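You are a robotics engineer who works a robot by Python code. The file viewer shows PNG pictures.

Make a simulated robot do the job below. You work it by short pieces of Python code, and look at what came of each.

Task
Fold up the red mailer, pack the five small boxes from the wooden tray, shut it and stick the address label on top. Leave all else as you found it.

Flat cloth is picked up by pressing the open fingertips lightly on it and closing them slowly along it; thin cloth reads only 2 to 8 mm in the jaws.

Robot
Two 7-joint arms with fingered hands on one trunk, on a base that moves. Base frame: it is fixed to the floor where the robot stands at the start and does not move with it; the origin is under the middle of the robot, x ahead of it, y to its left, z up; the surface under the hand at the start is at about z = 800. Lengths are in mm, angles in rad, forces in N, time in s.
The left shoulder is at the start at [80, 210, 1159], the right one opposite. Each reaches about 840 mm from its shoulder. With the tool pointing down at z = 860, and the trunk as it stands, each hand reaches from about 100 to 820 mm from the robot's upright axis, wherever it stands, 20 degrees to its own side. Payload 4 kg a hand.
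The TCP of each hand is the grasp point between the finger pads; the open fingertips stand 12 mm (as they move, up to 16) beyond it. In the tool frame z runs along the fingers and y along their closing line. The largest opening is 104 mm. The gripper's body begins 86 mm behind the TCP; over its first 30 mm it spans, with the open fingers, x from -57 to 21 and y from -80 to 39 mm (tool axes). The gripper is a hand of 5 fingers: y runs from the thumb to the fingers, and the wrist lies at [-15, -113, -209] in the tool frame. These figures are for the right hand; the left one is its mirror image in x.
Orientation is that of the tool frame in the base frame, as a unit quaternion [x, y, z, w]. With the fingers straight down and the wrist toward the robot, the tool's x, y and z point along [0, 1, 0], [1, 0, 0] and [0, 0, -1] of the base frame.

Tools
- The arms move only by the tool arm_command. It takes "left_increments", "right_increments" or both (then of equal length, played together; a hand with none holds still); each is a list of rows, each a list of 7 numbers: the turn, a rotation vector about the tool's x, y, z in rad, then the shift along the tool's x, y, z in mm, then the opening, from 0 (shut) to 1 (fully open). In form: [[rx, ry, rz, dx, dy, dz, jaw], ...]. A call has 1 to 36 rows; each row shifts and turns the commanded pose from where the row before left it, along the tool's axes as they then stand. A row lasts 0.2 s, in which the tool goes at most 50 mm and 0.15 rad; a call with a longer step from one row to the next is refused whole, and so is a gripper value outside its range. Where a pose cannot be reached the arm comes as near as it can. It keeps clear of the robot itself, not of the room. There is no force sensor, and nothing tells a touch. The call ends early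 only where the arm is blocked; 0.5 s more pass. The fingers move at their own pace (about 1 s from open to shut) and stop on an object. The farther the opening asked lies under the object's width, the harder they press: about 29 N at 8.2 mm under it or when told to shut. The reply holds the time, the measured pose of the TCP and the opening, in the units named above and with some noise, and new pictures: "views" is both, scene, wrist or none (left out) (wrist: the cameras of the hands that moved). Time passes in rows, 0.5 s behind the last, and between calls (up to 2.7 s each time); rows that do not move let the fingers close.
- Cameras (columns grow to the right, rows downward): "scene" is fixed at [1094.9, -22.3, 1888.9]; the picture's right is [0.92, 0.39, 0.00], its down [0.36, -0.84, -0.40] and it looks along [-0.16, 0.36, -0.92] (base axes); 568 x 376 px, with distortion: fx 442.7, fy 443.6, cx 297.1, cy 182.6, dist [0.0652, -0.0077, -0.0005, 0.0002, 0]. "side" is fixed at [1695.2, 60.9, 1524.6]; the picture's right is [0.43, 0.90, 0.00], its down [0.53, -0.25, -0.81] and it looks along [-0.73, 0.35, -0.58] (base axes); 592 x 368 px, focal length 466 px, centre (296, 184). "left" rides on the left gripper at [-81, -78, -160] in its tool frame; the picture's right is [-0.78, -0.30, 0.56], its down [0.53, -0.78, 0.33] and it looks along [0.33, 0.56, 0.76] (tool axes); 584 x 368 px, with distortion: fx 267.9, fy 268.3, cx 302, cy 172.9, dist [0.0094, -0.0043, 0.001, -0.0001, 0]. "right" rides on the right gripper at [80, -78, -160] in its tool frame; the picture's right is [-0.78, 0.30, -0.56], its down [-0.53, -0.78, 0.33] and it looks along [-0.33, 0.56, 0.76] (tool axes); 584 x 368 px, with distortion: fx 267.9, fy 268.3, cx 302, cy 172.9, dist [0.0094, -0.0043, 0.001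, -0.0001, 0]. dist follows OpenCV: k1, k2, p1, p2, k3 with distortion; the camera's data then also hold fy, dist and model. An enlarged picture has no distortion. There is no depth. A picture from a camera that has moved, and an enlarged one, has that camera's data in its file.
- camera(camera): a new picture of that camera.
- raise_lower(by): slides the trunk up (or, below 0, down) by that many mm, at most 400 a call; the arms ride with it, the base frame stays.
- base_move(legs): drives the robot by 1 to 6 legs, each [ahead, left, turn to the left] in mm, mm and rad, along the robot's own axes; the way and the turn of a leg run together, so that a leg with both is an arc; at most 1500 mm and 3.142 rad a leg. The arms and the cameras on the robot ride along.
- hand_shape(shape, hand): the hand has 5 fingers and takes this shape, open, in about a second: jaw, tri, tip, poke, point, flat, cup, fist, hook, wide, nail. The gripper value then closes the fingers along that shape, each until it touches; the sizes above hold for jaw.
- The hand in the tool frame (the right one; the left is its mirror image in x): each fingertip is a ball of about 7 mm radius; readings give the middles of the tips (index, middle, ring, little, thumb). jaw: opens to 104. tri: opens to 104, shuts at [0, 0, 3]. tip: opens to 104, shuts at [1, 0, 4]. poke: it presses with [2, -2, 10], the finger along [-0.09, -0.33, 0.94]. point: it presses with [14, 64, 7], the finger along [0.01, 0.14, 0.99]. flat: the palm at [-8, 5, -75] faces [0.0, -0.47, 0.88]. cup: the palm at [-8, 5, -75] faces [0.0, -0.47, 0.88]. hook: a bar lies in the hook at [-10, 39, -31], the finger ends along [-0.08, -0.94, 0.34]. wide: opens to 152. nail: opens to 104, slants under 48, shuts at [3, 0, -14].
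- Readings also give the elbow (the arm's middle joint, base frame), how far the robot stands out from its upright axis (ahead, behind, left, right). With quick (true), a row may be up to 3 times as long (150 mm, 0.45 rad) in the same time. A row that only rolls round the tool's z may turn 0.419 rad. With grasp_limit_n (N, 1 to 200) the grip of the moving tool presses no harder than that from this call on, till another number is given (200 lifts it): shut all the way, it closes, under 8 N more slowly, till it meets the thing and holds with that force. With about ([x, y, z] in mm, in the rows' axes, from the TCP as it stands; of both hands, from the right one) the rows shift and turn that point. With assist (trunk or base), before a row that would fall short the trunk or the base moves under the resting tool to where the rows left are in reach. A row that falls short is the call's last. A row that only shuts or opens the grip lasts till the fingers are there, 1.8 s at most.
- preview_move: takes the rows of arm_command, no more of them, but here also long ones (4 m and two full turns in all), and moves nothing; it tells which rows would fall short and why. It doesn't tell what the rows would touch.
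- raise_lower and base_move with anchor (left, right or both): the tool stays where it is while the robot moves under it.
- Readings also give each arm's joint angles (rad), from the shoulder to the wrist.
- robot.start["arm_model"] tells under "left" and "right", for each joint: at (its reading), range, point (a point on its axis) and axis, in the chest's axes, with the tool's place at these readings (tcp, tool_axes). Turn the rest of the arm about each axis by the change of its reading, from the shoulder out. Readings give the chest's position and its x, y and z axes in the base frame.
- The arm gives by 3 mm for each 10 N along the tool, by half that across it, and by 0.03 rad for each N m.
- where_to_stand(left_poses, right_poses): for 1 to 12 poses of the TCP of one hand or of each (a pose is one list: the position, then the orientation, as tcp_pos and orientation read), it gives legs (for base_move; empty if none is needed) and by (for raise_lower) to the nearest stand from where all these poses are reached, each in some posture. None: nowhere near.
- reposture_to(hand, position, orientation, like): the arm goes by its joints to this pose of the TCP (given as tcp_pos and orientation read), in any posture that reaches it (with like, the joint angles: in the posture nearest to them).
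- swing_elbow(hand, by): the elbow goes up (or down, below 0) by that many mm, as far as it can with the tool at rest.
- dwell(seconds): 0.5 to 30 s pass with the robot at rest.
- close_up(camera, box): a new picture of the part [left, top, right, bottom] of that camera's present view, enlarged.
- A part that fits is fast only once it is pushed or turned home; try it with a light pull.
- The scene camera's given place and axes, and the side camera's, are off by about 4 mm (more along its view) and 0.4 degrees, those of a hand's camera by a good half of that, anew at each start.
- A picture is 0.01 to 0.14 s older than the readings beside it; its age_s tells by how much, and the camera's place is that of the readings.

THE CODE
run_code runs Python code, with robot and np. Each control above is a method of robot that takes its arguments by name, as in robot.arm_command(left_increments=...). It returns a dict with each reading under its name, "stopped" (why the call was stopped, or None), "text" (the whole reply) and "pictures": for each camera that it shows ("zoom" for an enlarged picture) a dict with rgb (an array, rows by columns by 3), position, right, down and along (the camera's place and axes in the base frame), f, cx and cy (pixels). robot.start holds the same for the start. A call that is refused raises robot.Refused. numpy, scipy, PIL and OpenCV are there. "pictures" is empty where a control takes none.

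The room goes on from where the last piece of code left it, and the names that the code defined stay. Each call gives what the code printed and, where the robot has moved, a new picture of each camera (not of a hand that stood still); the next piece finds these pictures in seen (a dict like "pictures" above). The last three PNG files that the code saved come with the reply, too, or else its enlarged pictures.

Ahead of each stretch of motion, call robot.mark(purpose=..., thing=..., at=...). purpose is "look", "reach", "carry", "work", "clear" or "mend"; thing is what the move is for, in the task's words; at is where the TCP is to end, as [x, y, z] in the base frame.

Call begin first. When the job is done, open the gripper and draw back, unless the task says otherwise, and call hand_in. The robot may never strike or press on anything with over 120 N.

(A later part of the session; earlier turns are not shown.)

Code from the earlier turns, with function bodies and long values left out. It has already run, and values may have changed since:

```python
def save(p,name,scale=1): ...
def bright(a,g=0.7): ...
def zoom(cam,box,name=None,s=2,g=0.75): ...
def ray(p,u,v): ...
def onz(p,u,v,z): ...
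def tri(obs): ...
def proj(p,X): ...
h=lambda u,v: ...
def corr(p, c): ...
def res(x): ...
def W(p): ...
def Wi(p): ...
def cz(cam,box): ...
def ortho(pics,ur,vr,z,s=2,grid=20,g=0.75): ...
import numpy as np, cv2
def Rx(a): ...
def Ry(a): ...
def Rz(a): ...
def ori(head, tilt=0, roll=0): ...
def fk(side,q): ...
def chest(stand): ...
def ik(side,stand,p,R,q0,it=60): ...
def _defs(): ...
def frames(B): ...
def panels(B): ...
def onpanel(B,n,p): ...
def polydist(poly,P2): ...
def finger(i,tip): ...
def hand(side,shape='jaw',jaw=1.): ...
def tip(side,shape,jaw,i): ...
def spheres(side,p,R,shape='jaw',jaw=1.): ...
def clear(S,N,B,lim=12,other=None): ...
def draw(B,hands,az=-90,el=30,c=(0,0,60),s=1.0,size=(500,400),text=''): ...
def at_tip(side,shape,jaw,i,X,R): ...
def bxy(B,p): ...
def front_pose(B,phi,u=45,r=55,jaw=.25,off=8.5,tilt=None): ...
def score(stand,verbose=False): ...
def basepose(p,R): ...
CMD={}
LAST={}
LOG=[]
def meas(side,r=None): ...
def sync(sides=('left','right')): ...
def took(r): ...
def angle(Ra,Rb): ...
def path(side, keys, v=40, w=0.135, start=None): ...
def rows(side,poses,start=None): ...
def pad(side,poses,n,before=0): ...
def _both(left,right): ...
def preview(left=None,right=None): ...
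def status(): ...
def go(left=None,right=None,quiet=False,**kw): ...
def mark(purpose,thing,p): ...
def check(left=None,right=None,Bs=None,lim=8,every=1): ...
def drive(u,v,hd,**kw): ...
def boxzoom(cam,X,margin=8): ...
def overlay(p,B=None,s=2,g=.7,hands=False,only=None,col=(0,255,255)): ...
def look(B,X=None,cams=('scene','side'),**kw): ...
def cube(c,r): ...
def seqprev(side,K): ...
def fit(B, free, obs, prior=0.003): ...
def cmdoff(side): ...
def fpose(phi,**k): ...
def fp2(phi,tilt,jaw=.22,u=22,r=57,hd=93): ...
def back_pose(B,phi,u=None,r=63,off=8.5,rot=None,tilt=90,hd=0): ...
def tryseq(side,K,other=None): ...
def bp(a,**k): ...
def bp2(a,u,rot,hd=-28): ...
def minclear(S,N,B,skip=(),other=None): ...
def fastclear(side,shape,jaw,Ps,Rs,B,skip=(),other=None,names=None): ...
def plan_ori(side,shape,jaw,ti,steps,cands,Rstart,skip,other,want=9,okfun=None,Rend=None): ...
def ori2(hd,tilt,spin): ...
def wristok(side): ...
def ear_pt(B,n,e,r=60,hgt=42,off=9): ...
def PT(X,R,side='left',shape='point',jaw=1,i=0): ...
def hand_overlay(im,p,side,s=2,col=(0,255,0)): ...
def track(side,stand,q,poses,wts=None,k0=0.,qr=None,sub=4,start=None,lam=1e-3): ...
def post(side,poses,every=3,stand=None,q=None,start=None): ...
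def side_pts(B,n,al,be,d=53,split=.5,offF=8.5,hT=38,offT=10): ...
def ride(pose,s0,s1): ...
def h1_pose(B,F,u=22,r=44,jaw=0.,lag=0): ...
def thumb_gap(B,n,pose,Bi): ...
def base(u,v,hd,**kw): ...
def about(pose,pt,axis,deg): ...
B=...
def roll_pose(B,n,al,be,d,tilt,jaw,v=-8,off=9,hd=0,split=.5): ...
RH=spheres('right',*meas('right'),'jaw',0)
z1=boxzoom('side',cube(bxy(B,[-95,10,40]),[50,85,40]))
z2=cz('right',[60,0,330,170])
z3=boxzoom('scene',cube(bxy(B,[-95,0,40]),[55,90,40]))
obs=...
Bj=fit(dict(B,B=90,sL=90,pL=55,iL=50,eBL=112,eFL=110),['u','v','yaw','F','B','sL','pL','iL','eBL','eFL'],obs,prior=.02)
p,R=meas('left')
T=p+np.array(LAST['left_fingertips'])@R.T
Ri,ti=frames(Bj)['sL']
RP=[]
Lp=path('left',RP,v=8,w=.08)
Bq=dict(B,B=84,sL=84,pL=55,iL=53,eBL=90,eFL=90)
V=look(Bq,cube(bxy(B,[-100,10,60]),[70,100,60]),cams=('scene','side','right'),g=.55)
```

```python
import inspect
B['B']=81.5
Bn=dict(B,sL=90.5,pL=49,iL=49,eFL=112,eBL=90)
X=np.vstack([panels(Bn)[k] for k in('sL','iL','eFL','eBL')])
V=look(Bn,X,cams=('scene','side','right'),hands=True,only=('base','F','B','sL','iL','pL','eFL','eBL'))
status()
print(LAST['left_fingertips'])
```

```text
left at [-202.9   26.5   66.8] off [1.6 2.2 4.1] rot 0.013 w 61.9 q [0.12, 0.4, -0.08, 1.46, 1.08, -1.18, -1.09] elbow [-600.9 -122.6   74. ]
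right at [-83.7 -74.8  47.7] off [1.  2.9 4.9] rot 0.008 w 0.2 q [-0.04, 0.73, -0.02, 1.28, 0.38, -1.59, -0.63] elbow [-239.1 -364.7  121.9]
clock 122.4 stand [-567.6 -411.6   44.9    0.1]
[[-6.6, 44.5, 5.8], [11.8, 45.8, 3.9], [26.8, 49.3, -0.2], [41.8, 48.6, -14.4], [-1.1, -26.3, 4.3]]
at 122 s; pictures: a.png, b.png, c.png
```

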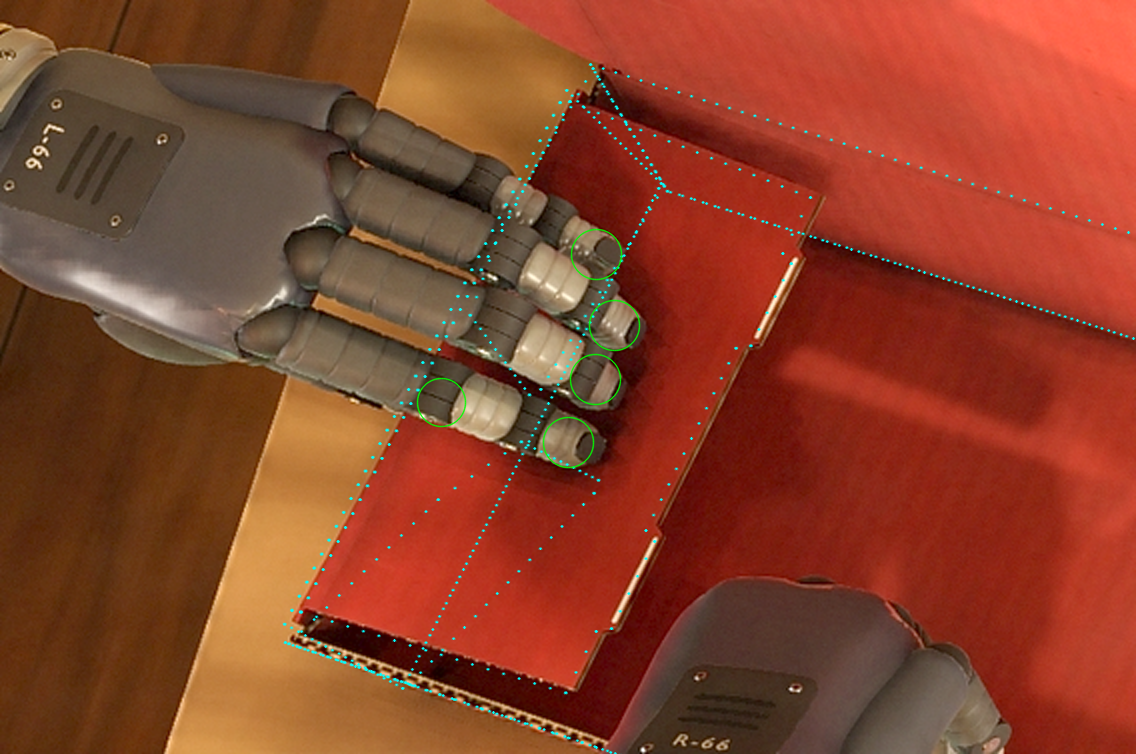

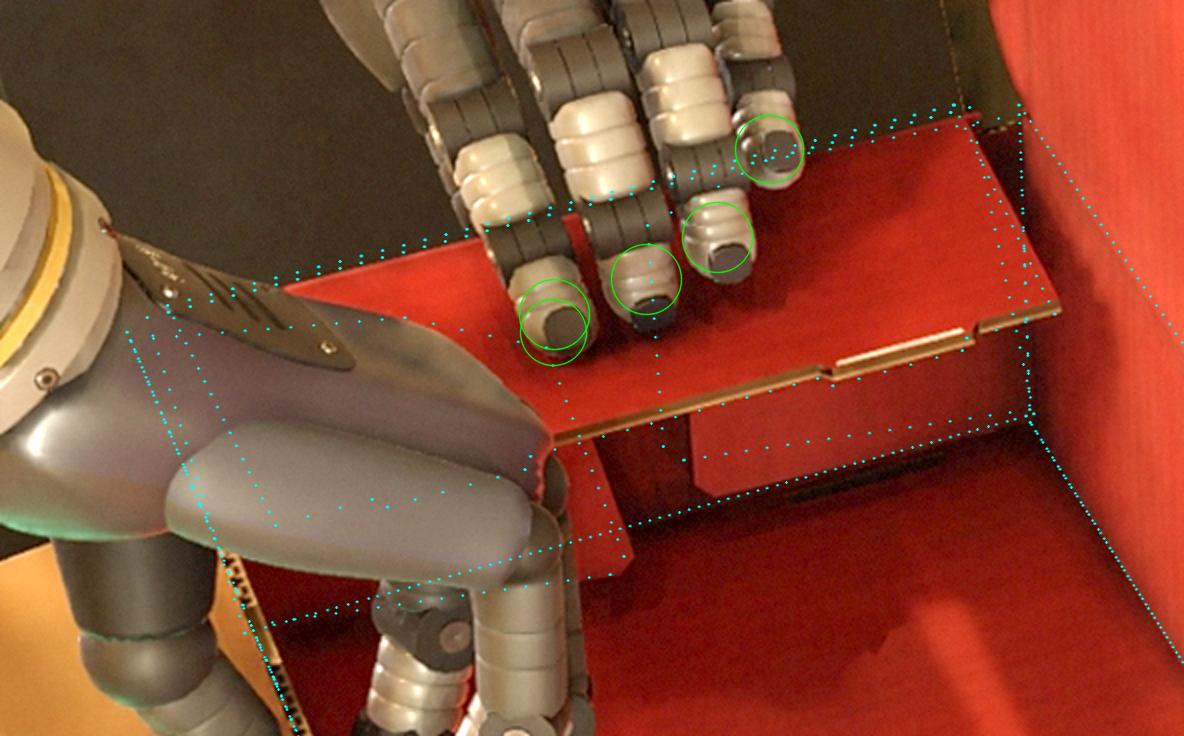

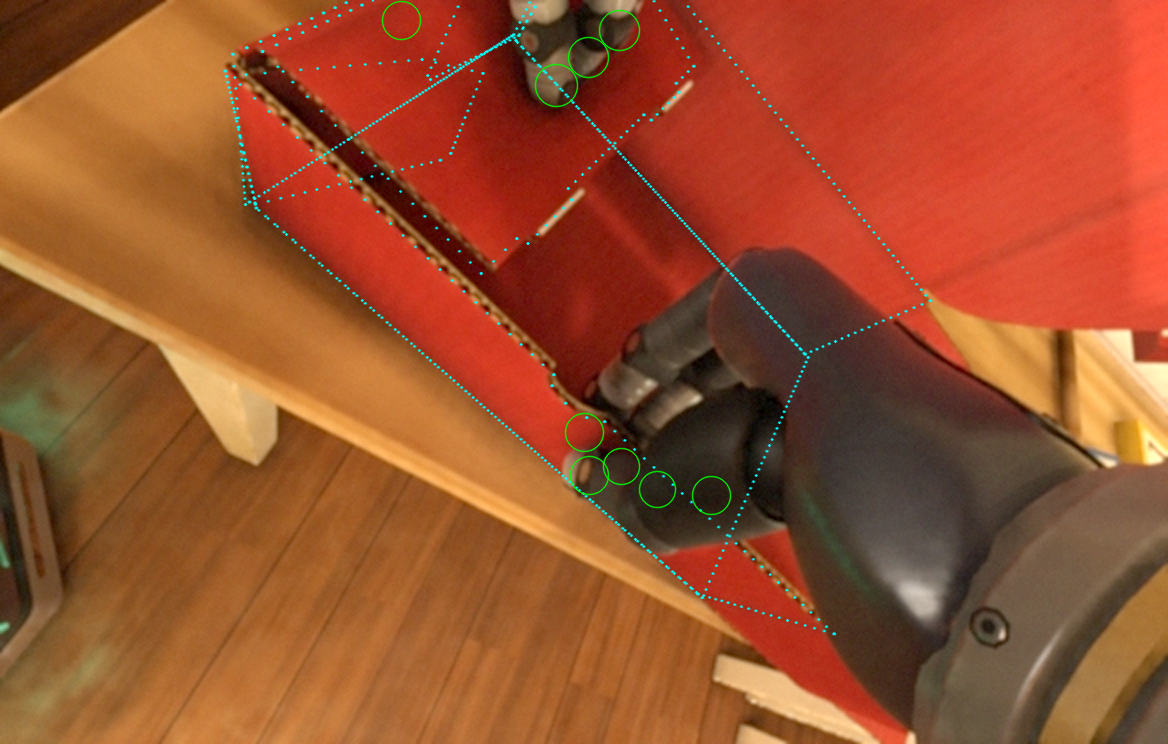

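```python
a,b,c=V['scene'],V['side'],V['right']
obs=[(a,'iL',(-284,76,-1.5),(822,196)),(a,'iL',(-284,-76,-1.5),(576,688)),(a,'iL',(-209,79,-1.5),(583,94)),(a,'iL',(-209,-79,-1.5),(301,610)),
(b,'iL',(-284,76,-1.5),(1058,307)),(b,'iL',(-284,28,-1.5),(820,367)),(a,'iL',(-284,28,-1.5),(752,345)),(a,'iL',(-284,-28,-1.5),(659,526)),
(c,'iL',(-284,-76,-1.5),(496,265)),(c,'iL',(-209,-79,-1.5),(262,55)),
(b,'eFL',(-199.5,-88.5,1.5),(633,556)),(b,'eFL',(-195.5,-84.5,1.5),(622,574)),
(b,'eBL',(-199.5,88.5,1.5),(694,482)),(b,'eBL',(-195.5,84.5,1.5),(715,495)),
(c,'F',(-122.3,-158,0),(232,65)),(a,'F',(-122.3,-158,0),(293,635)),(c,'F',(-10.5,-158,0),(551,368)),(c,'F',(-122.3,-81.3,-1.5),(256,205)),(a,'B',(-122.3,158.3,0),(601,68))]
Bf=fit(Bn,['u','v','yaw','F','B','sL','pL','iL','eFL','eBL'],obs)
save(overlay(a,Bf,hands=True,only=('base','F','B','sL','iL','pL','eFL','eBL')),'a.png')
save(overlay(b,Bf,hands=True,only=('base','F','B','sL','iL','pL','eFL','eBL')),'b.png')
p,R=meas('left'); T=p+np.array(LAST['left_fingertips'])@R.T
for n in('sL','iL'):
    Rr,t=frames(Bf)[n]; print(n,np.round((T-t)@Rr,1))
l=cz('left',[0,0,583,367]); save(overlay(l,Bf,hands=True,only=('base','F','B','sL','iL','pL','eFL','eBL')),'c.png')
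```

```text
{'u': -92.0, 'v': 11.3, 'yaw': -12.5, 'F': 85.9, 'B': 82.8, 'sL': 92.7, 'pL': 39.3, 'iL': 54.7, 'eFL': 110.2, 'eBL': 98.9} res mm [0.3 1.8 1.3 2.3 0.8 0.6 1.9 1.9 2.3 3.8 0.2 0.5 0.2 0.2 0.3 1.3 1.4 0.6 1.2]
sL [[-212.8  -15.2   50. ]
 [-215.2    3.2   49.5]
 [-220.7   18.2   49.7]
 [-231.8   32.9   40.4]
 [-172.1  -10.6   -8.1]]
iL [[-254.4  -15.2   -8.5]
 [-253.8    3.2  -10.8]
 [-253.5   18.2  -16.3]
 [-243.5   32.9  -26.7]
 [-199.3  -10.6   36.2]]
at 122 s; pictures: a.png, b.png, c.png
```

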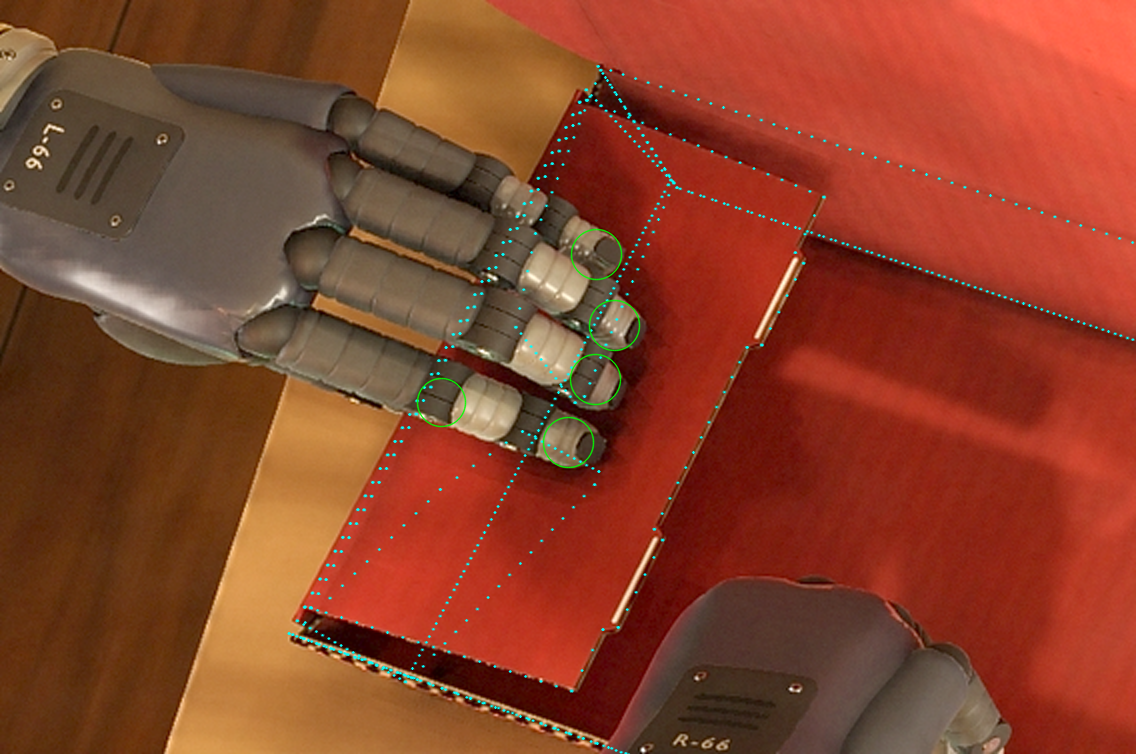

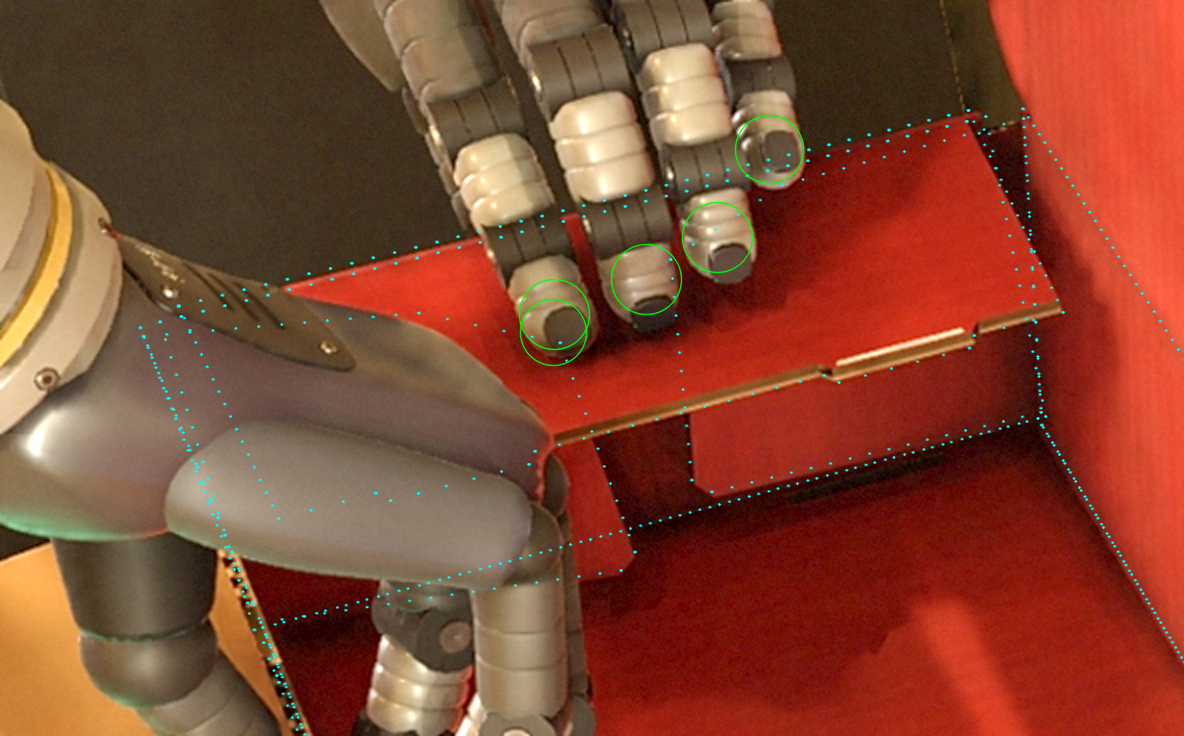

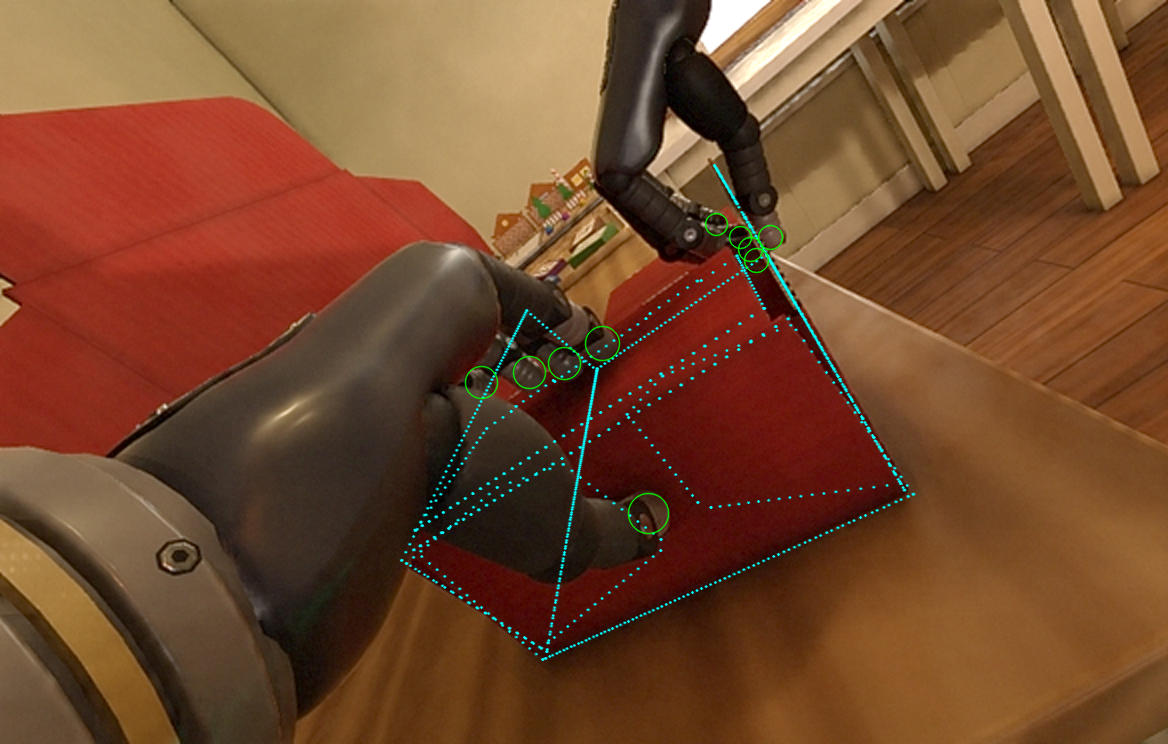

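```python
B.update({k:Bf[k] for k in('u','v','yaw','F','B')})
def hinge_rot(B,n,pose,dal):
    s=-1 if n=='L' else 1; c=bxy(B,[s*125.3,0,1.5]); Q=Rz(B['yaw'])@Ry(-s*dal)@Rz(-B['yaw'])
    return (c+Q@(pose[0]-c),Q@pose[1],pose[2])
def fingers(side,Bx,names):
    p,R=meas(side); T=p+np.array(LAST[side+'_fingertips'])@R.T
    print('tips',LAST[side+'_fingertips'],'w',LAST[side+'_width'])
    for n in names:
        Rr,t=frames(Bx)[n]; print(n,np.round((T-t)@Rr,1).tolist())
q=hinge_rot(B,'L',CMD['left'],-7.5)
q=(q[0],CMD['left'][1],0.6)
print(q[0]-CMD['left'][0])
mark('work','red mailer: roll the near inner wall down',q[0])
go(path('left',[q],v=7))
Bn=dict(Bf,sL=86,eFL=90,eBL=90)
V=look(Bn,X,cams=('scene','side','right'),hands=True,only=('base','F','B','sL','iL','pL','eFL','eBL'))
fingers('left',Bn,('sL','iL'))
```

```text
[-7.9  1.8  1.1]
left at [-211.8   27.6   64.9] off [0.7 1.6 1.1] rot 0.009 w 58.8 q [0.13, 0.39, -0.08, 1.47, 1.08, -1.2, -1.09] elbow [-604.5 -128.5   76.5]
right at [-83.4 -75.   47.7] off [1.3 2.7 4.9] rot 0.007 w 0.2 q [-0.04, 0.73, -0.02, 1.28, 0.38, -1.6, -0.62] elbow [-239.1 -364.7  121.9]
clock 123.4 stand [-567.6 -411.6   44.8    1.5]
tips [[-5.2, 41.2, 7.3], [10.4, 37.5, 3.6], [27.2, 39.1, -0.4], [42.9, 46.9, -13.3], [-0.7, -25.3, 4.2]] w 58.8
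sL [[-202.1, -14.6, 48.8], [-203.5, 0.9, 43.4], [-207.9, 17.7, 42.6], [-223.0, 33.3, 42.7], [-172.1, -11.0, -10.7]]
iL [[-253.9, -14.6, 2.4], [-248.5, 0.9, 1.3], [-247.3, 17.7, -3.0], [-246.4, 33.3, -18.1], [-196.6, -11.0, 36.4]]
at 123 s; pictures: scene, left, side, a.png, b.png, c.png
```

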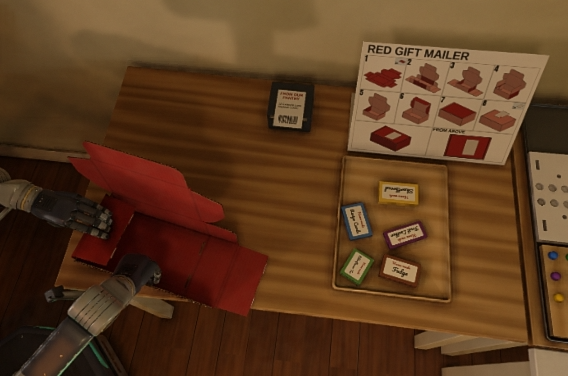

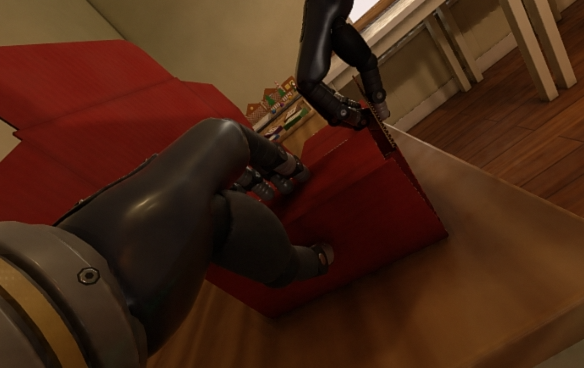

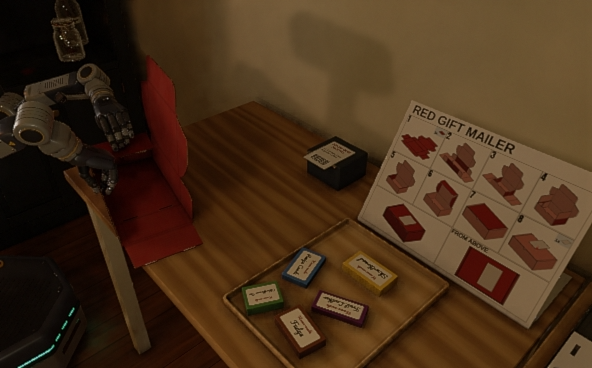

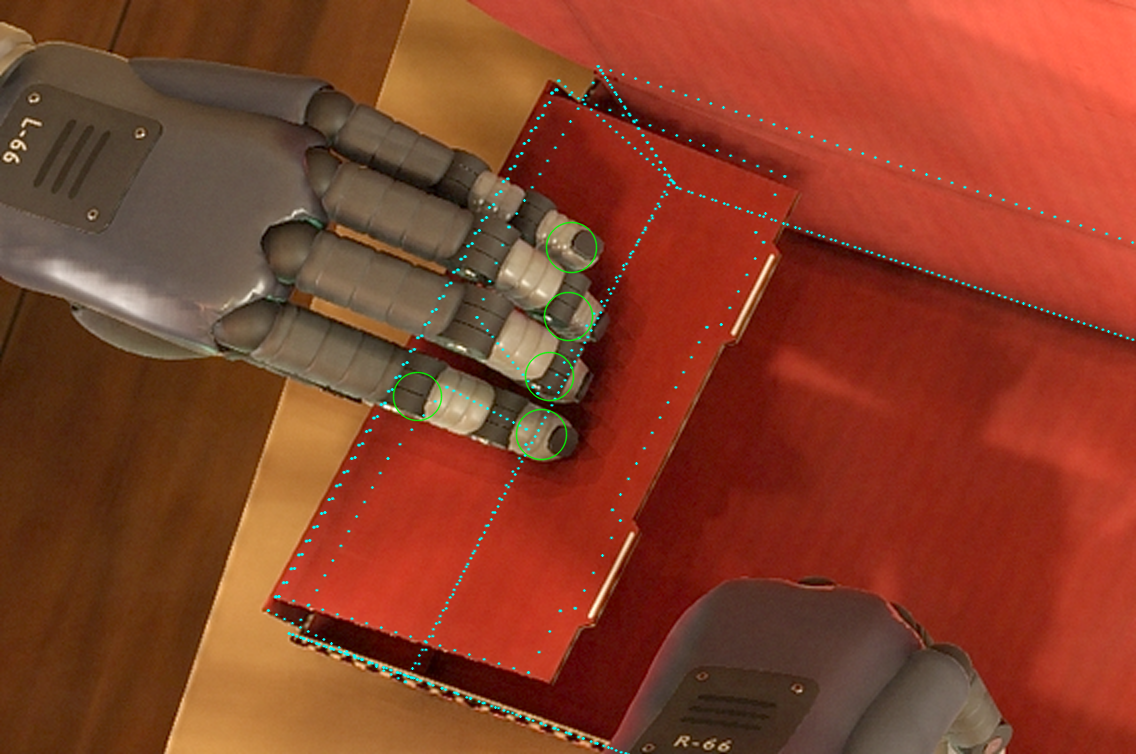

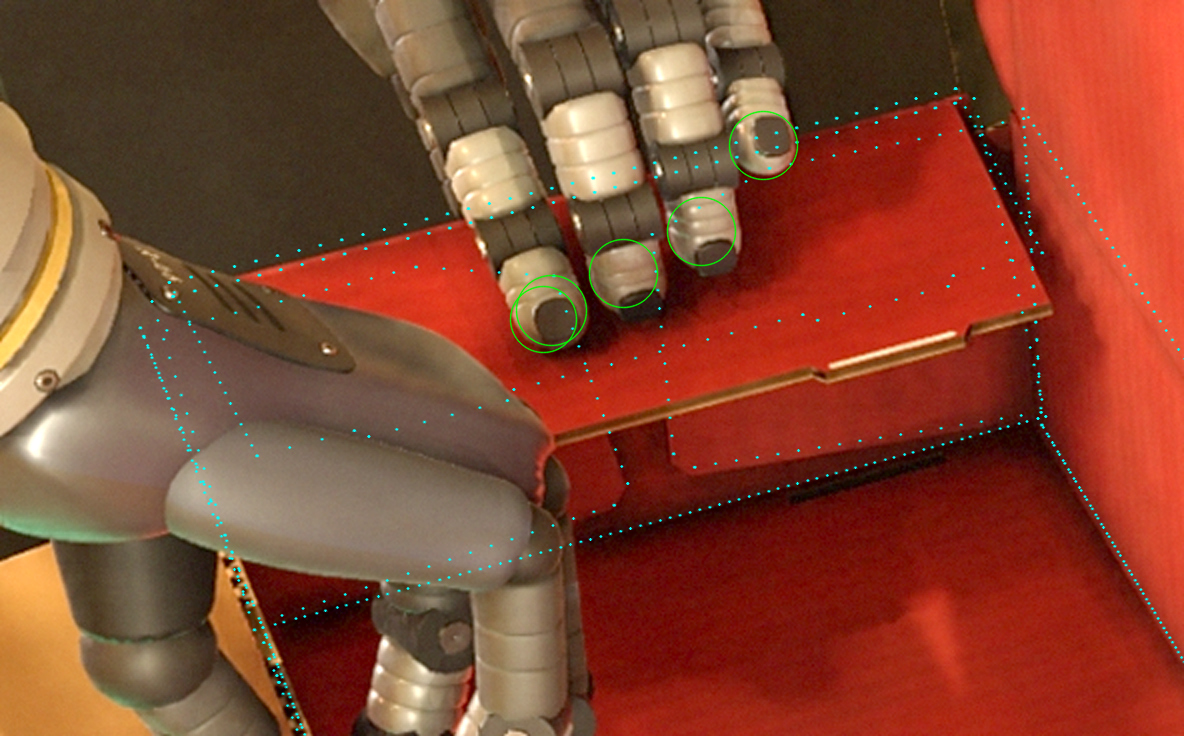

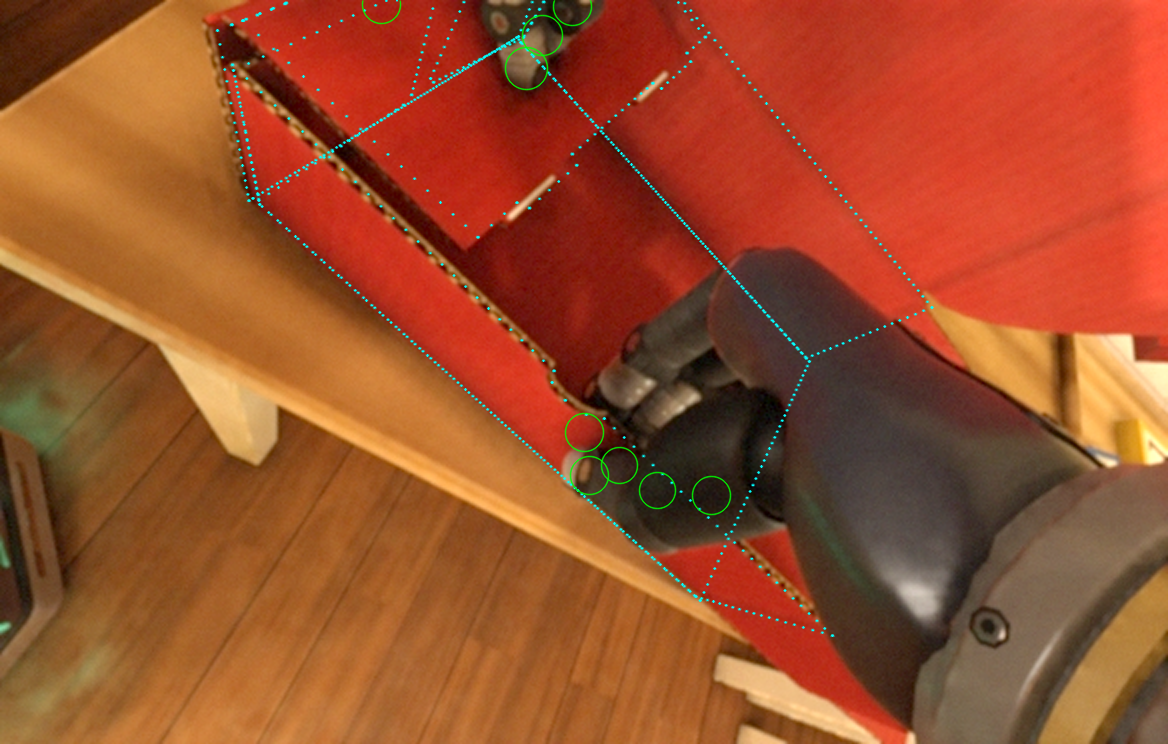

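```python
a,b,c=V['scene'],V['side'],V['right']
obs=[(a,'iL',(-284,76,-1.5),(797,190)),(a,'iL',(-284,-76,-1.5),(553,681)),(a,'iL',(-209,79,-1.5),(557,87)),(a,'iL',(-209,-79,-1.5),(275,599)),
(b,'iL',(-284,76,-1.5),(1051,307)),(b,'iL',(-284,28,-1.5),(813,368)),(a,'iL',(-284,28,-1.5),(726,341)),(a,'iL',(-284,-28,-1.5),(634,520)),
(c,'iL',(-284,-76,-1.5),(468,249)),(c,'iL',(-209,-79,-1.5),(232,18)),(c,'sL',(-202.5,-83,-1.5),(204,20)),(a,'sL',(-202.5,-83,-1.5),(263,608)),(a,'sL',(-202.5,83,-1.5),(548,81)),
(b,'eFL',(-199.5,-88.5,1.5),(625,484)),(b,'eFL',(-195.5,-84.5,1.5),(615,505)),
(b,'eBL',(-199.5,88.5,1.5),(672,461)),(b,'eBL',(-195.5,84.5,1.5),(692,473)),
(c,'F',(-122.3,-158,0),(234,66)),(a,'F',(-122.3,-158,0),(293,635)),(c,'F',(-10.5,-158,0),(551,368)),(c,'F',(-122.3,-81.3,-1.5),(256,205)),(a,'B',(-122.3,158.3,0),(597,68))]
Bf=fit(Bn,['u','v','yaw','F','B','sL','pL','iL','eFL','eBL'],obs)
fingers('left',Bf,('sL','iL'))
# earlier finger readings at various openings, in free air, from the log
import re
for tx in LOG[-60:]:
    m=[l for l in tx.split('\n') if 'left' in l and ('fingertips' in l or 'width' in l or 'opening' in l)]
print(LOG[-1])
```

```text
{'u': -91.9, 'v': 11.5, 'yaw': -12.4, 'F': 86.0, 'B': 83.5, 'sL': 85.1, 'pL': 55.7, 'iL': 49.4, 'eFL': 88.9, 'eBL': 89.4} res mm [0.2 2.2 0.8 1.5 0.4 0.4 1.7 1.9 2.3 3.1 1.3 0.8 1.  0.5 0.3 0.5 0.6 0.4 1.1 1.3 0.6 0.5]
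tips [[-5.2, 41.2, 7.3], [10.4, 37.5, 3.6], [27.2, 39.1, -0.4], [42.9, 46.9, -13.3], [-0.7, -25.3, 4.2]] w 58.8
sL [[-201.3, -14.6, 49.9], [-202.8, 0.9, 44.6], [-207.2, 17.7, 43.9], [-222.3, 33.3, 44.3], [-172.3, -10.9, -10.1]]
iL [[-253.3, -14.6, -6.9], [-247.8, 0.9, -7.0], [-245.9, 17.7, -11.1], [-242.4, 33.3, -25.8], [-202.9, -10.9, 36.7]]
clock: 123.4
left_tcp_pos: [520.1, 85.3, 864.9]
left_orientation: [0.644, 0.709, 0.214, 0.192]
left_width: 58.8
left_shape: jaw
left_fingertips: [[-5.2, 41.2, 7.3], [10.4, 37.5, 3.6], [27.2, 39.1, -0.4], [42.9, 46.9, -13.3], [-0.7, -25.3, 4.2]]
left_joint angles: [0.133, 0.391, -0.077, 1.471, 1.084, -1.196, -1.091]
left_elbow: [190.2, -178.8, 876.5]
right_tcp_pos: [672.9, 24.7, 847.7]
right_orientation: [-0.147, 0.988, -0.054, -0.005]
right_width: 0.2
right_shape: jaw
right_fingertips: [[6.9, 6.0, 3.8], [-11.7, 2.1, 4.6], [-27.3, -0.8, -0.5], [-42.8, 2.6, -12.4], [0.1, -8.4, 2.2]]
right_joint angles: [-0.044, 0.733, -0.023, 1.278, 0.379, -1.595, -0.625]
right_elbow: [608.7, -297.9, 921.9]
left joints allow a turn about the tool's z of: [2.443, -4.538]
trunk travel left (down, up): [-534.0, 306.0]
robot x, y, heading: [308.2, -438.8, 1.078]
stands out: [648.0, 270.0, 296.0, 277.0]
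chest position: [307.0, -434.4, 1160.5]
chest axes: [[0.4718, 0.8817, -0.0017], [-0.8817, 0.4718, 0.0], [0.0008, 0.0015, 1.0]]
at 123 s; pictures: none, as the robot has not moved
```

```python
import ast
for tx in LOG:
    d={}
    for l in tx.split('\n'):
        if ':' in l:
            k,v=l.split(':',1); d[k.strip()]=v.strip()
    for s in('left','right'):
        if d.get(s+'_shape')=='jaw' and s+'_fingertips' in d:
            T=np.array(ast.literal_eval(d[s+'_fingertips'])); w=float(d[s+'_width'])
            if 5<w<100: print(d['clock'],s,'w',w,'y',T[:,1].tolist(),'z',T[:,2].tolist())
```

```text
7.0 left w 52.0 y [33.2, 33.4, 33.3, 35.5, -34.5] z [3.5, 4.0, -0.3, -11.5, 3.5]
7.0 right w 46.2 y [28.9, 30.0, 31.1, 33.3, -31.0] z [4.2, 3.6, 0.3, -11.8, 3.0]
10.2 left w 52.6 y [33.2, 33.4, 33.3, 35.5, -34.4] z [3.5, 4.0, -0.3, -11.5, 2.8]
10.2 right w 46.2 y [28.9, 30.0, 31.1, 33.3, -31.0] z [4.2, 3.6, 0.3, -11.8, 3.0]
11.6 left w 52.0 y [33.2, 33.4, 33.3, 35.5, -33.8] z [3.5, 4.0, -0.3, -11.5, 3.2]
11.6 right w 41.9 y [27.6, 27.6, 28.2, 30.9, -29.2] z [4.5, 4.1, -0.1, -11.9, 2.6]
13.9 left w 52.0 y [33.2, 33.4, 33.3, 35.5, -33.8] z [3.5, 4.0, -0.3, -11.5, 3.2]
15.6 left w 52.0 y [33.2, 33.4, 33.3, 35.5, -33.8] z [3.5, 4.0, -0.3, -11.5, 3.2]
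17.3 left w 52.0 y [33.2, 33.4, 33.3, 35.5, -33.8] z [3.5, 4.0, -0.3, -11.5, 3.2]
20.4 left w 50.1 y [33.2, 33.4, 33.3, 35.5, -30.5] z [3.5, 4.0, -0.3, -11.5, 3.0]
20.4 right w 23.0 y [18.7, 18.3, 19.1, 21.2, -16.8] z [4.0, 4.3, -0.2, -11.6, 2.0]
22.5 left w 52.5 y [33.2, 33.4, 33.3, 35.5, -33.3] z [3.5, 4.0, -0.3, -11.5, 2.5]
22.5 right w 23.6 y [18.7, 18.3, 19.1, 21.2, -22.1] z [4.0, 4.3, -0.2, -11.6, 3.0]
24.5 left w 54.0 y [33.2, 33.4, 33.3, 35.5, -34.8] z [3.5, 4.0, -0.3, -11.5, 1.7]
24.5 right w 77.1 y [45.6, 45.4, 45.9, 46.6, -45.9] z [4.3, 3.9, 0.3, -14.2, 3.1]
26.0 left w 53.3 y [33.2, 33.4, 33.3, 35.5, -34.9] z [3.5, 4.0, -0.3, -11.5, 2.4]
26.0 right w 80.4 y [45.6, 45.4, 45.9, 46.6, -46.6] z [4.3, 3.9, 0.3, -14.2, 2.7]
28.3 left w 52.2 y [33.2, 33.4, 33.3, 35.5, -32.7] z [3.5, 4.0, -0.3, -11.5, 3.2]
28.3 right w 35.5 y [23.5, 22.1, 22.8, 24.7, -33.6] z [4.3, 3.9, 0.1, -12.2, 4.0]
29.8 left w 52.6 y [33.2, 33.4, 33.3, 35.5, -32.7] z [3.5, 4.0, -0.3, -11.5, 3.2]
29.8 right w 88.2 y [50.6, 50.8, 51.3, 49.4, -54.0] z [3.6, 3.9, 1.4, -15.4, 3.0]
34.6 left w 52.1 y [33.2, 33.4, 33.3, 35.5, -33.7] z [3.5, 4.0, -0.3, -11.5, 3.0]
34.6 right w 89.6 y [50.6, 50.8, 51.8, 50.2, -52.2] z [3.6, 3.9, 0.7, -15.3, 2.3]
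36.2 right w 89.6 y [50.6, 50.8, 51.8, 50.2, -52.2] z [3.6, 3.9, 0.7, -15.3, 2.3]
38.1 right w 97.8 y [58.0, 61.1, 60.3, 57.2, -60.4] z [3.2, 2.9, 0.0, -18.8, 1.2]
46.0 right w 97.2 y [58.0, 57.9, 60.3, 57.2, -60.4] z [3.2, 5.4, 0.0, -18.8, 1.2]
51.5 right w 97.1 y [58.0, 59.4, 60.3, 57.2, -58.9] z [3.2, 3.2, 0.0, -18.8, 0.4]
54.1 right w 97.2 y [58.0, 58.0, 60.3, 57.2, -58.9] z [3.2, 4.0, 0.0, -18.8, 0.4]
62.2 right w 97.1 y [58.0, 58.0, 60.3, 57.2, -58.9] z [3.2, 4.0, 0.0, -18.8, 0.4]
68.3 right w 97.1 y [58.0, 58.0, 60.3, 57.2, -58.9] z [3.2, 4.0, 0.0, -18.8, 0.4]
77.8 right w 96.9 y [58.0, 60.1, 60.3, 57.2, -58.9] z [3.2, 4.2, 0.0, -18.8, 0.4]
86.3 right w 70.2 y [42.8, 42.8, 45.0, 41.4, -43.9] z [4.2, 4.1, 0.8, -11.9, 3.1]
88.6 right w 70.2 y [42.8, 42.8, 45.0, 41.4, -43.9] z [4.2, 4.1, 0.8, -11.9, 3.1]
105.7 left w 96.1 y [56.9, 55.5, 49.9, 50.6, -55.8] z [2.6, 4.2, 1.1, -15.4, 3.9]
116.7 left w 76.4 y [47.0, 45.4, 45.8, 44.3, -46.5] z [3.7, 3.7, 0.1, -13.4, 3.3]
119.0 left w 56.6 y [34.7, 36.2, 36.5, 37.6, -37.1] z [2.5, 4.0, 0.4, -11.8, 3.4]
120.5 left w 93.0 y [53.3, 54.5, 53.0, 51.3, -54.0] z [3.5, 3.1, -1.0, -15.8, 3.0]
122.4 left w 61.9 y [44.5, 45.8, 49.3, 48.6, -26.3] z [5.8, 3.9, -0.2, -14.4, 4.3]
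123.4 left w 58.8 y [41.2, 37.5, 39.1, 46.9, -25.3] z [7.3, 3.6, -0.4, -13.3, 4.2]
at 123 s; pictures: none, as the robot has not moved
```

```python
B.update({k:Bf[k] for k in('u','v','yaw','F','B')}); B['eFL']=B['eBL']=90
def rollp(B,n,al,be,d,tilt,jaw,t,v,off=7.5):
    Fg,Th,Bi=side_pts(B,n,al,be,d,offF=off); R=ori(B['yaw']+(0 if n=='L' else 180),tilt)
    return (Fg+Rz(B['yaw'])@[0,v,0]-R@np.array(t),R,jaw),Bi
tI=np.array([-5.2,41.2,7.0]); tT=np.array([-0.7,-25.3,4.2])
K=[]
for al,be,d,tilt in[(85.1,105,44.3,33),(85.5,120,45,27),(86,135,46,20),(87,145,46,15)]:
    q,Bi=rollp(B,'L',al,be,d,tilt,.6,tI,-14.6); K.append(q)
    Rr,t=frames(Bi)['sL']; L=(q[0]+q[1]@tT-t)@Rr
    S,N=spheres('left',q[0],q[1],'jaw',.62)
    print(al,be,q[0],'thumb h,gap',round(abs(L[0])-125.3),round(-L[2]-8.5,1),clear(S,N,Bi,6))
print(CMD['left'][0],meas('left')[0])
```

```text
85.1 105 [-211.6   28.2   65.8] thumb h,gap 48 1.6 {'iL': (-0.1, 'middletip')}
85.5 120 [-213.1   28.5   57.1] thumb h,gap 42 5.7 {'iL': (-0.7, 'middletip')}
86 135 [-217.3   29.4   49.4] thumb h,gap 37 12.4 {'iL': (-1.3, 'middletip')}
87 145 [-221.5   30.3   45.3] thumb h,gap 35 18.4 {'iL': (-1.6, 'middletip')}
[-212.4   26.    63.8] [-211.8   27.6   64.9]
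at 123 s; pictures: none, as the robot has not moved
```

```python
off=np.array([-.7,-1.5,-.5])
K2=[(k[0]+off,k[1],.6) for k in K[1:3]]
mark('work','red mailer: roll the near inner wall down',K2[-1][0])
go(path('left',K2,v=8,w=.1))
Bn=dict(Bf,sL=86,pL=67.5,iL=67.5,eFL=90,eBL=90)
V=look(Bn,X,cams=('scene','side','right'),hands=True,only=('base','F','B','sL','iL','pL','eFL','eBL'))
fingers('left',Bn,('sL','iL'))
```

```text
left at [-215.8   28.5   51.9] off [2.2 0.6 3. ] rot 0.007 w 58.5 q [0.13, 0.48, -0.14, 1.46, 0.87, -1.31, -0.93] elbow [-591.9 -107.3   84.7]
right at [-84.8 -76.3  46.6] off [-0.1  1.3  3.8] rot 0.009 w 0.2 q [-0.04, 0.73, -0.02, 1.28, 0.38, -1.6, -0.62] elbow [-239.1 -364.7  121.9]
clock 124.5 stand [-567.6 -411.6   44.9    1.5]
tips [[-6.3, 42.3, 6.6], [10.9, 39.1, 3.3], [27.2, 39.1, -0.4], [42.9, 46.9, -13.3], [-0.5, -26.1, 4.0]] w 58.5
sL [[-181.1, -16.2, 46.6], [-183.4, 1.0, 42.6], [-187.0, 17.3, 41.5], [-201.6, 32.9, 45.3], [-164.4, -10.4, -19.8]]
iL [[-254.6, -16.2, -11.8], [-250.1, 1.0, -10.6], [-246.8, 17.3, -12.4], [-239.2, 32.9, -25.4], [-219.5, -10.4, 47.0]]
at 124 s; pictures: scene, left, side, a.png, b.png, c.png
```

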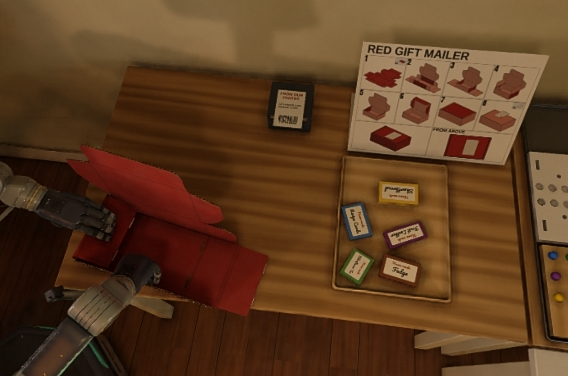

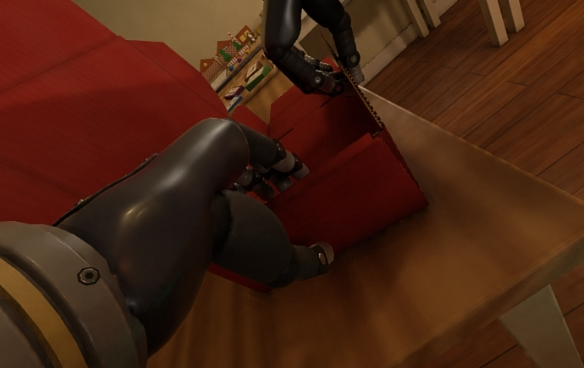

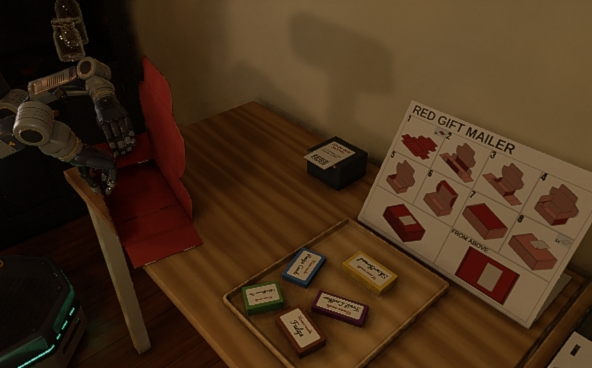

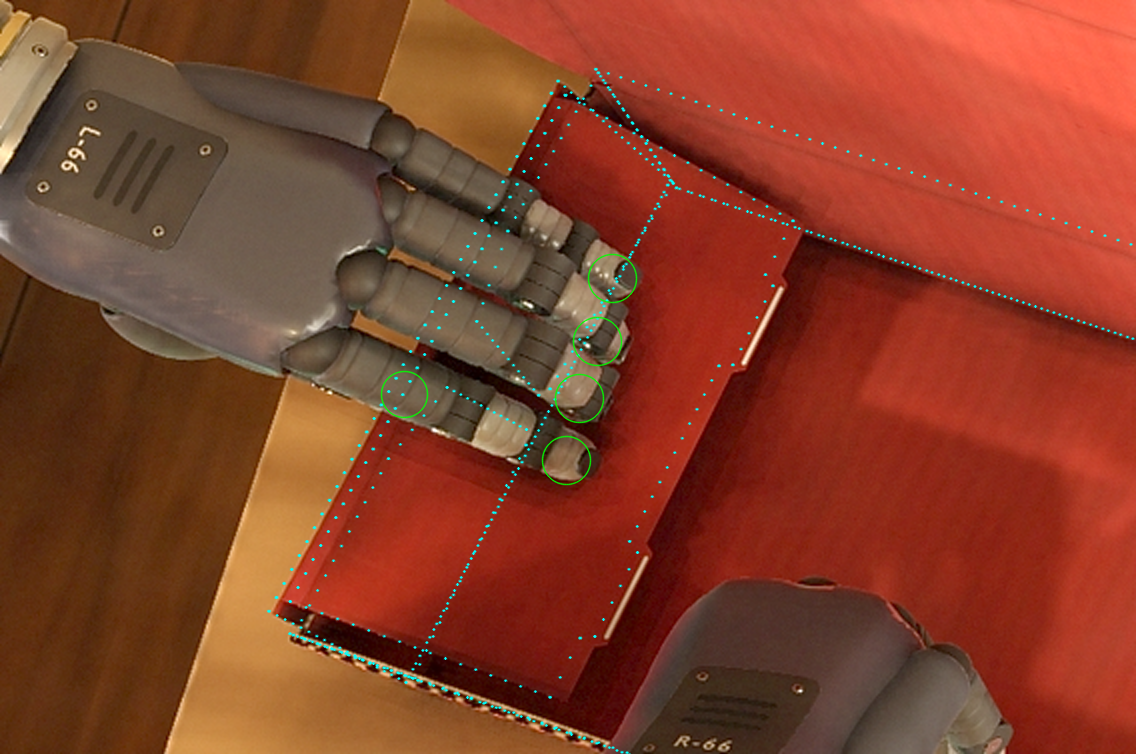

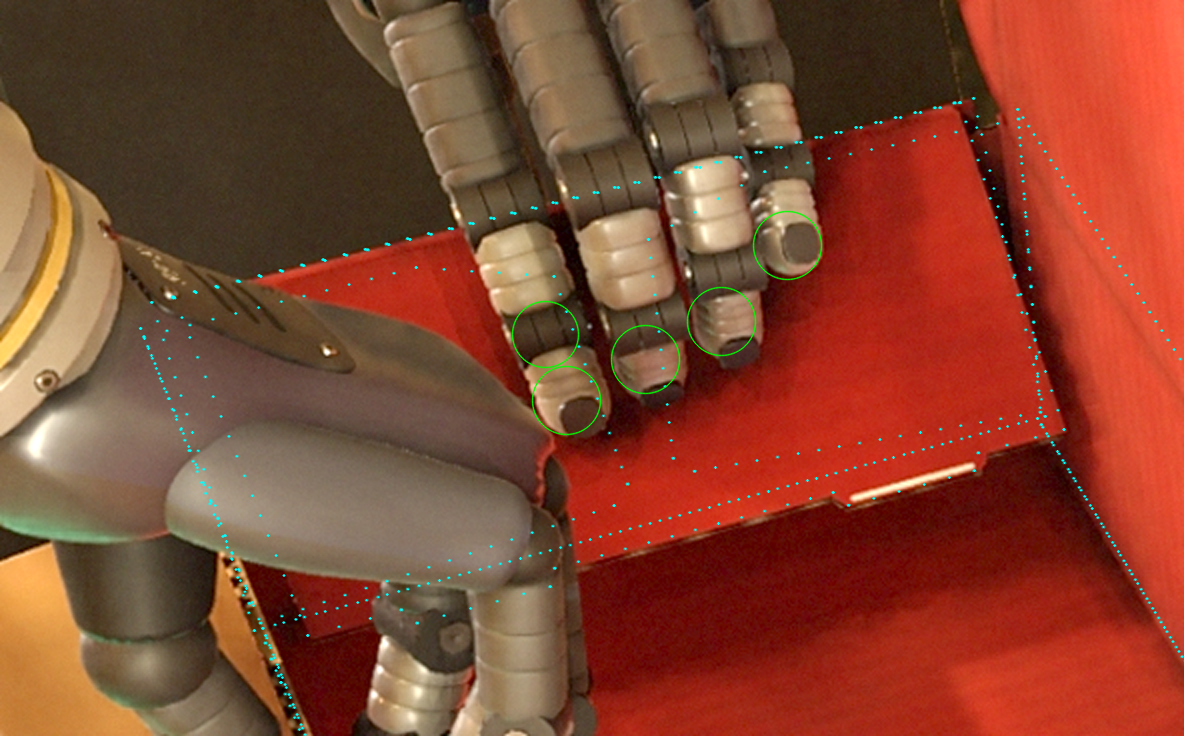

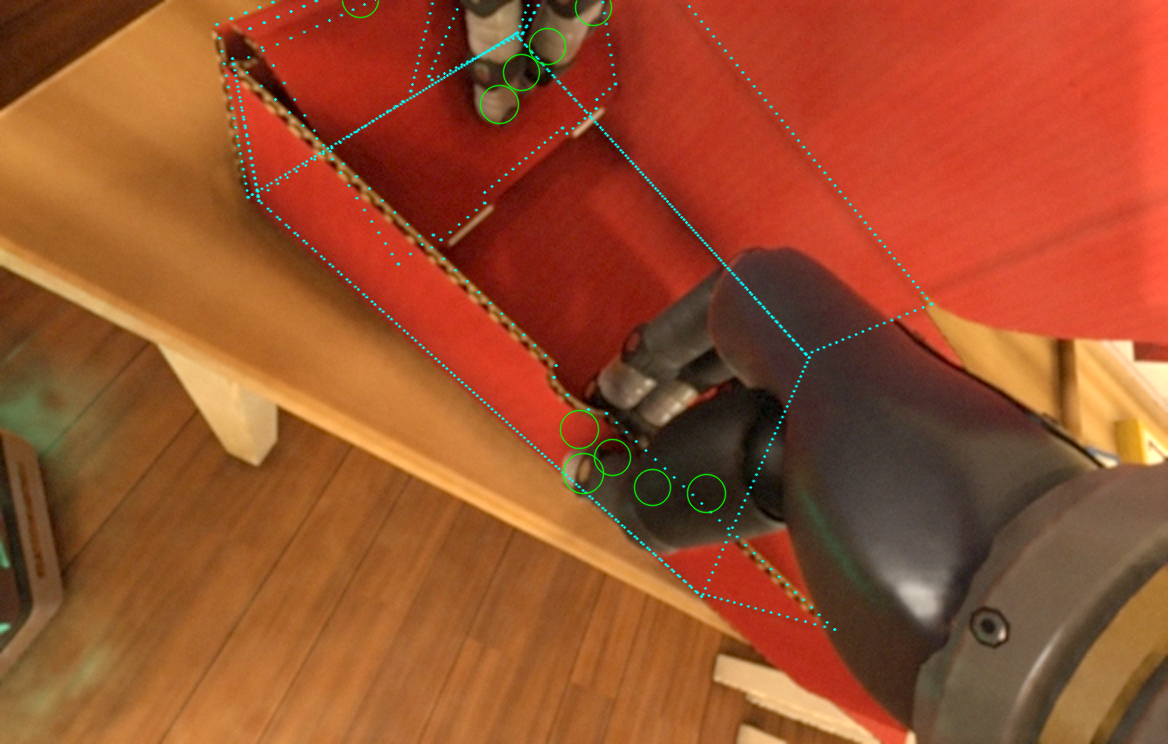

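```python
K=[]
for al,be,d,tilt,jaw in[(86.5,145,46,14,.52),(88,160,46,7,.33),(90,177,46,2,.12)]:
    t=np.array([-6,7+52*jaw+2.5,5.5]); q,Bi=rollp(B,'L',al,be,d,tilt,jaw,t,-15.5); K.append(q)
    Rr,tt=frames(Bi)['sL']; L=(q[0]+q[1]@np.array([0,max(-26,-8-52*jaw),3.5])-tt)@Rr
    S,N=spheres('left',q[0],q[1],'jaw',jaw)
    print(al,be,q[0],Rz(-B['yaw'])@(q[0]-[B['u'],B['v'],0]),'thumb h,gap',round(abs(L[0])-125.3),round(-L[2]-8.5,1),clear(S,N,Bi,6))
post('left',path('left',K,v=8,w=.1))
```

```text
86.5 145 [-217.2   29.3   46.1] [-126.2   -9.5   46.1] thumb h,gap 36 14.6 {'iL': (-2.7, 'middletip')}
88 160 [-215.6   28.9   42.4] [-124.6   -9.5   42.4] thumb h,gap 35 14.1 {'iL': (-3.0, 'middletip')}
90 177 [-215.8   29.    38.3] [-124.8   -9.5   38.3] thumb h,gap 33 5.1 {'eFL': (2.3, 'indextip'), 'eBL': (3.2, 'ringtip'), 'sL': (5.2, 'thumbtip'), 'iL': (-3.5, 'middletip')}
  left 0 [0.12, 0.52, -0.16, 1.42, 0.81, -1.36, -0.89] elbow [-580. -102.   92.] wrist [-376.   79.  218.] err 0.0
  left 3 [0.07, 0.65, -0.24, 1.33, 0.64, -1.47, -0.75] elbow [-554.  -81.  110.] wrist [-330.   70.  243.] err 0.0
at 124 s; pictures: none, as the robot has not moved
```

```python
du=Rz(B['yaw'])@[1,0,0]
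K2=[(K[0][0]+off*.5,K[0][1],.52),(K[1][0]+off*.5+du*.5,K[1][1],.33),(K[2][0]+off*.5+du*1.3,K[2][1],.1)]
mark('work','red mailer: roll the near inner wall down',K2[-1][0])
P_=path('left',K2,v=5,w=.07); print(len(P_))
go(P_+[P_[-1]])
Bn=dict(Bf,sL=90,pL=90,iL=90,eFL=90,eBL=90)
V=look(Bn,X,cams=('scene','side','right'),hands=True,only=('base','F','B','sL','iL','pL'))
fingers('left',Bn,('sL','iL'))
```

```text
5
left at [-214.9   27.7   38.1] off [ 0.  -0.2  0.1] rot 0.003 w 54.8 q [0.06, 0.64, -0.24, 1.36, 0.63, -1.47, -0.72] elbow [-555.7  -77.3  106.5]
right at [-84.7 -76.1  46.5] off [-0.   1.6  3.7] rot 0.009 w 0.2 q [-0.04, 0.73, -0.02, 1.28, 0.38, -1.6, -0.62] elbow [-236.5 -367.2  121.6]
clock 125.9 stand [-567.6 -411.6   44.9    1.5]
tips [[-5.5, 48.3, 4.6], [11.3, 36.2, 3.5], [27.2, 39.1, -0.4], [42.9, 40.8, -12.4], [-1.4, -17.6, 2.2]] w 54.8
sL [[-159.0, -15.9, 50.1], [-159.7, 0.9, 37.9], [-163.7, 16.8, 40.7], [-175.7, 32.5, 41.9], [-159.1, -12.0, -15.8]]
iL [[-252.5, -15.9, -43.6], [-251.8, 0.9, -31.4], [-247.8, 16.8, -34.2], [-235.8, 32.5, -35.4], [-252.4, -12.0, 22.3]]
at 128 s; pictures: scene, left, side, a.png, b.png, c.png
```

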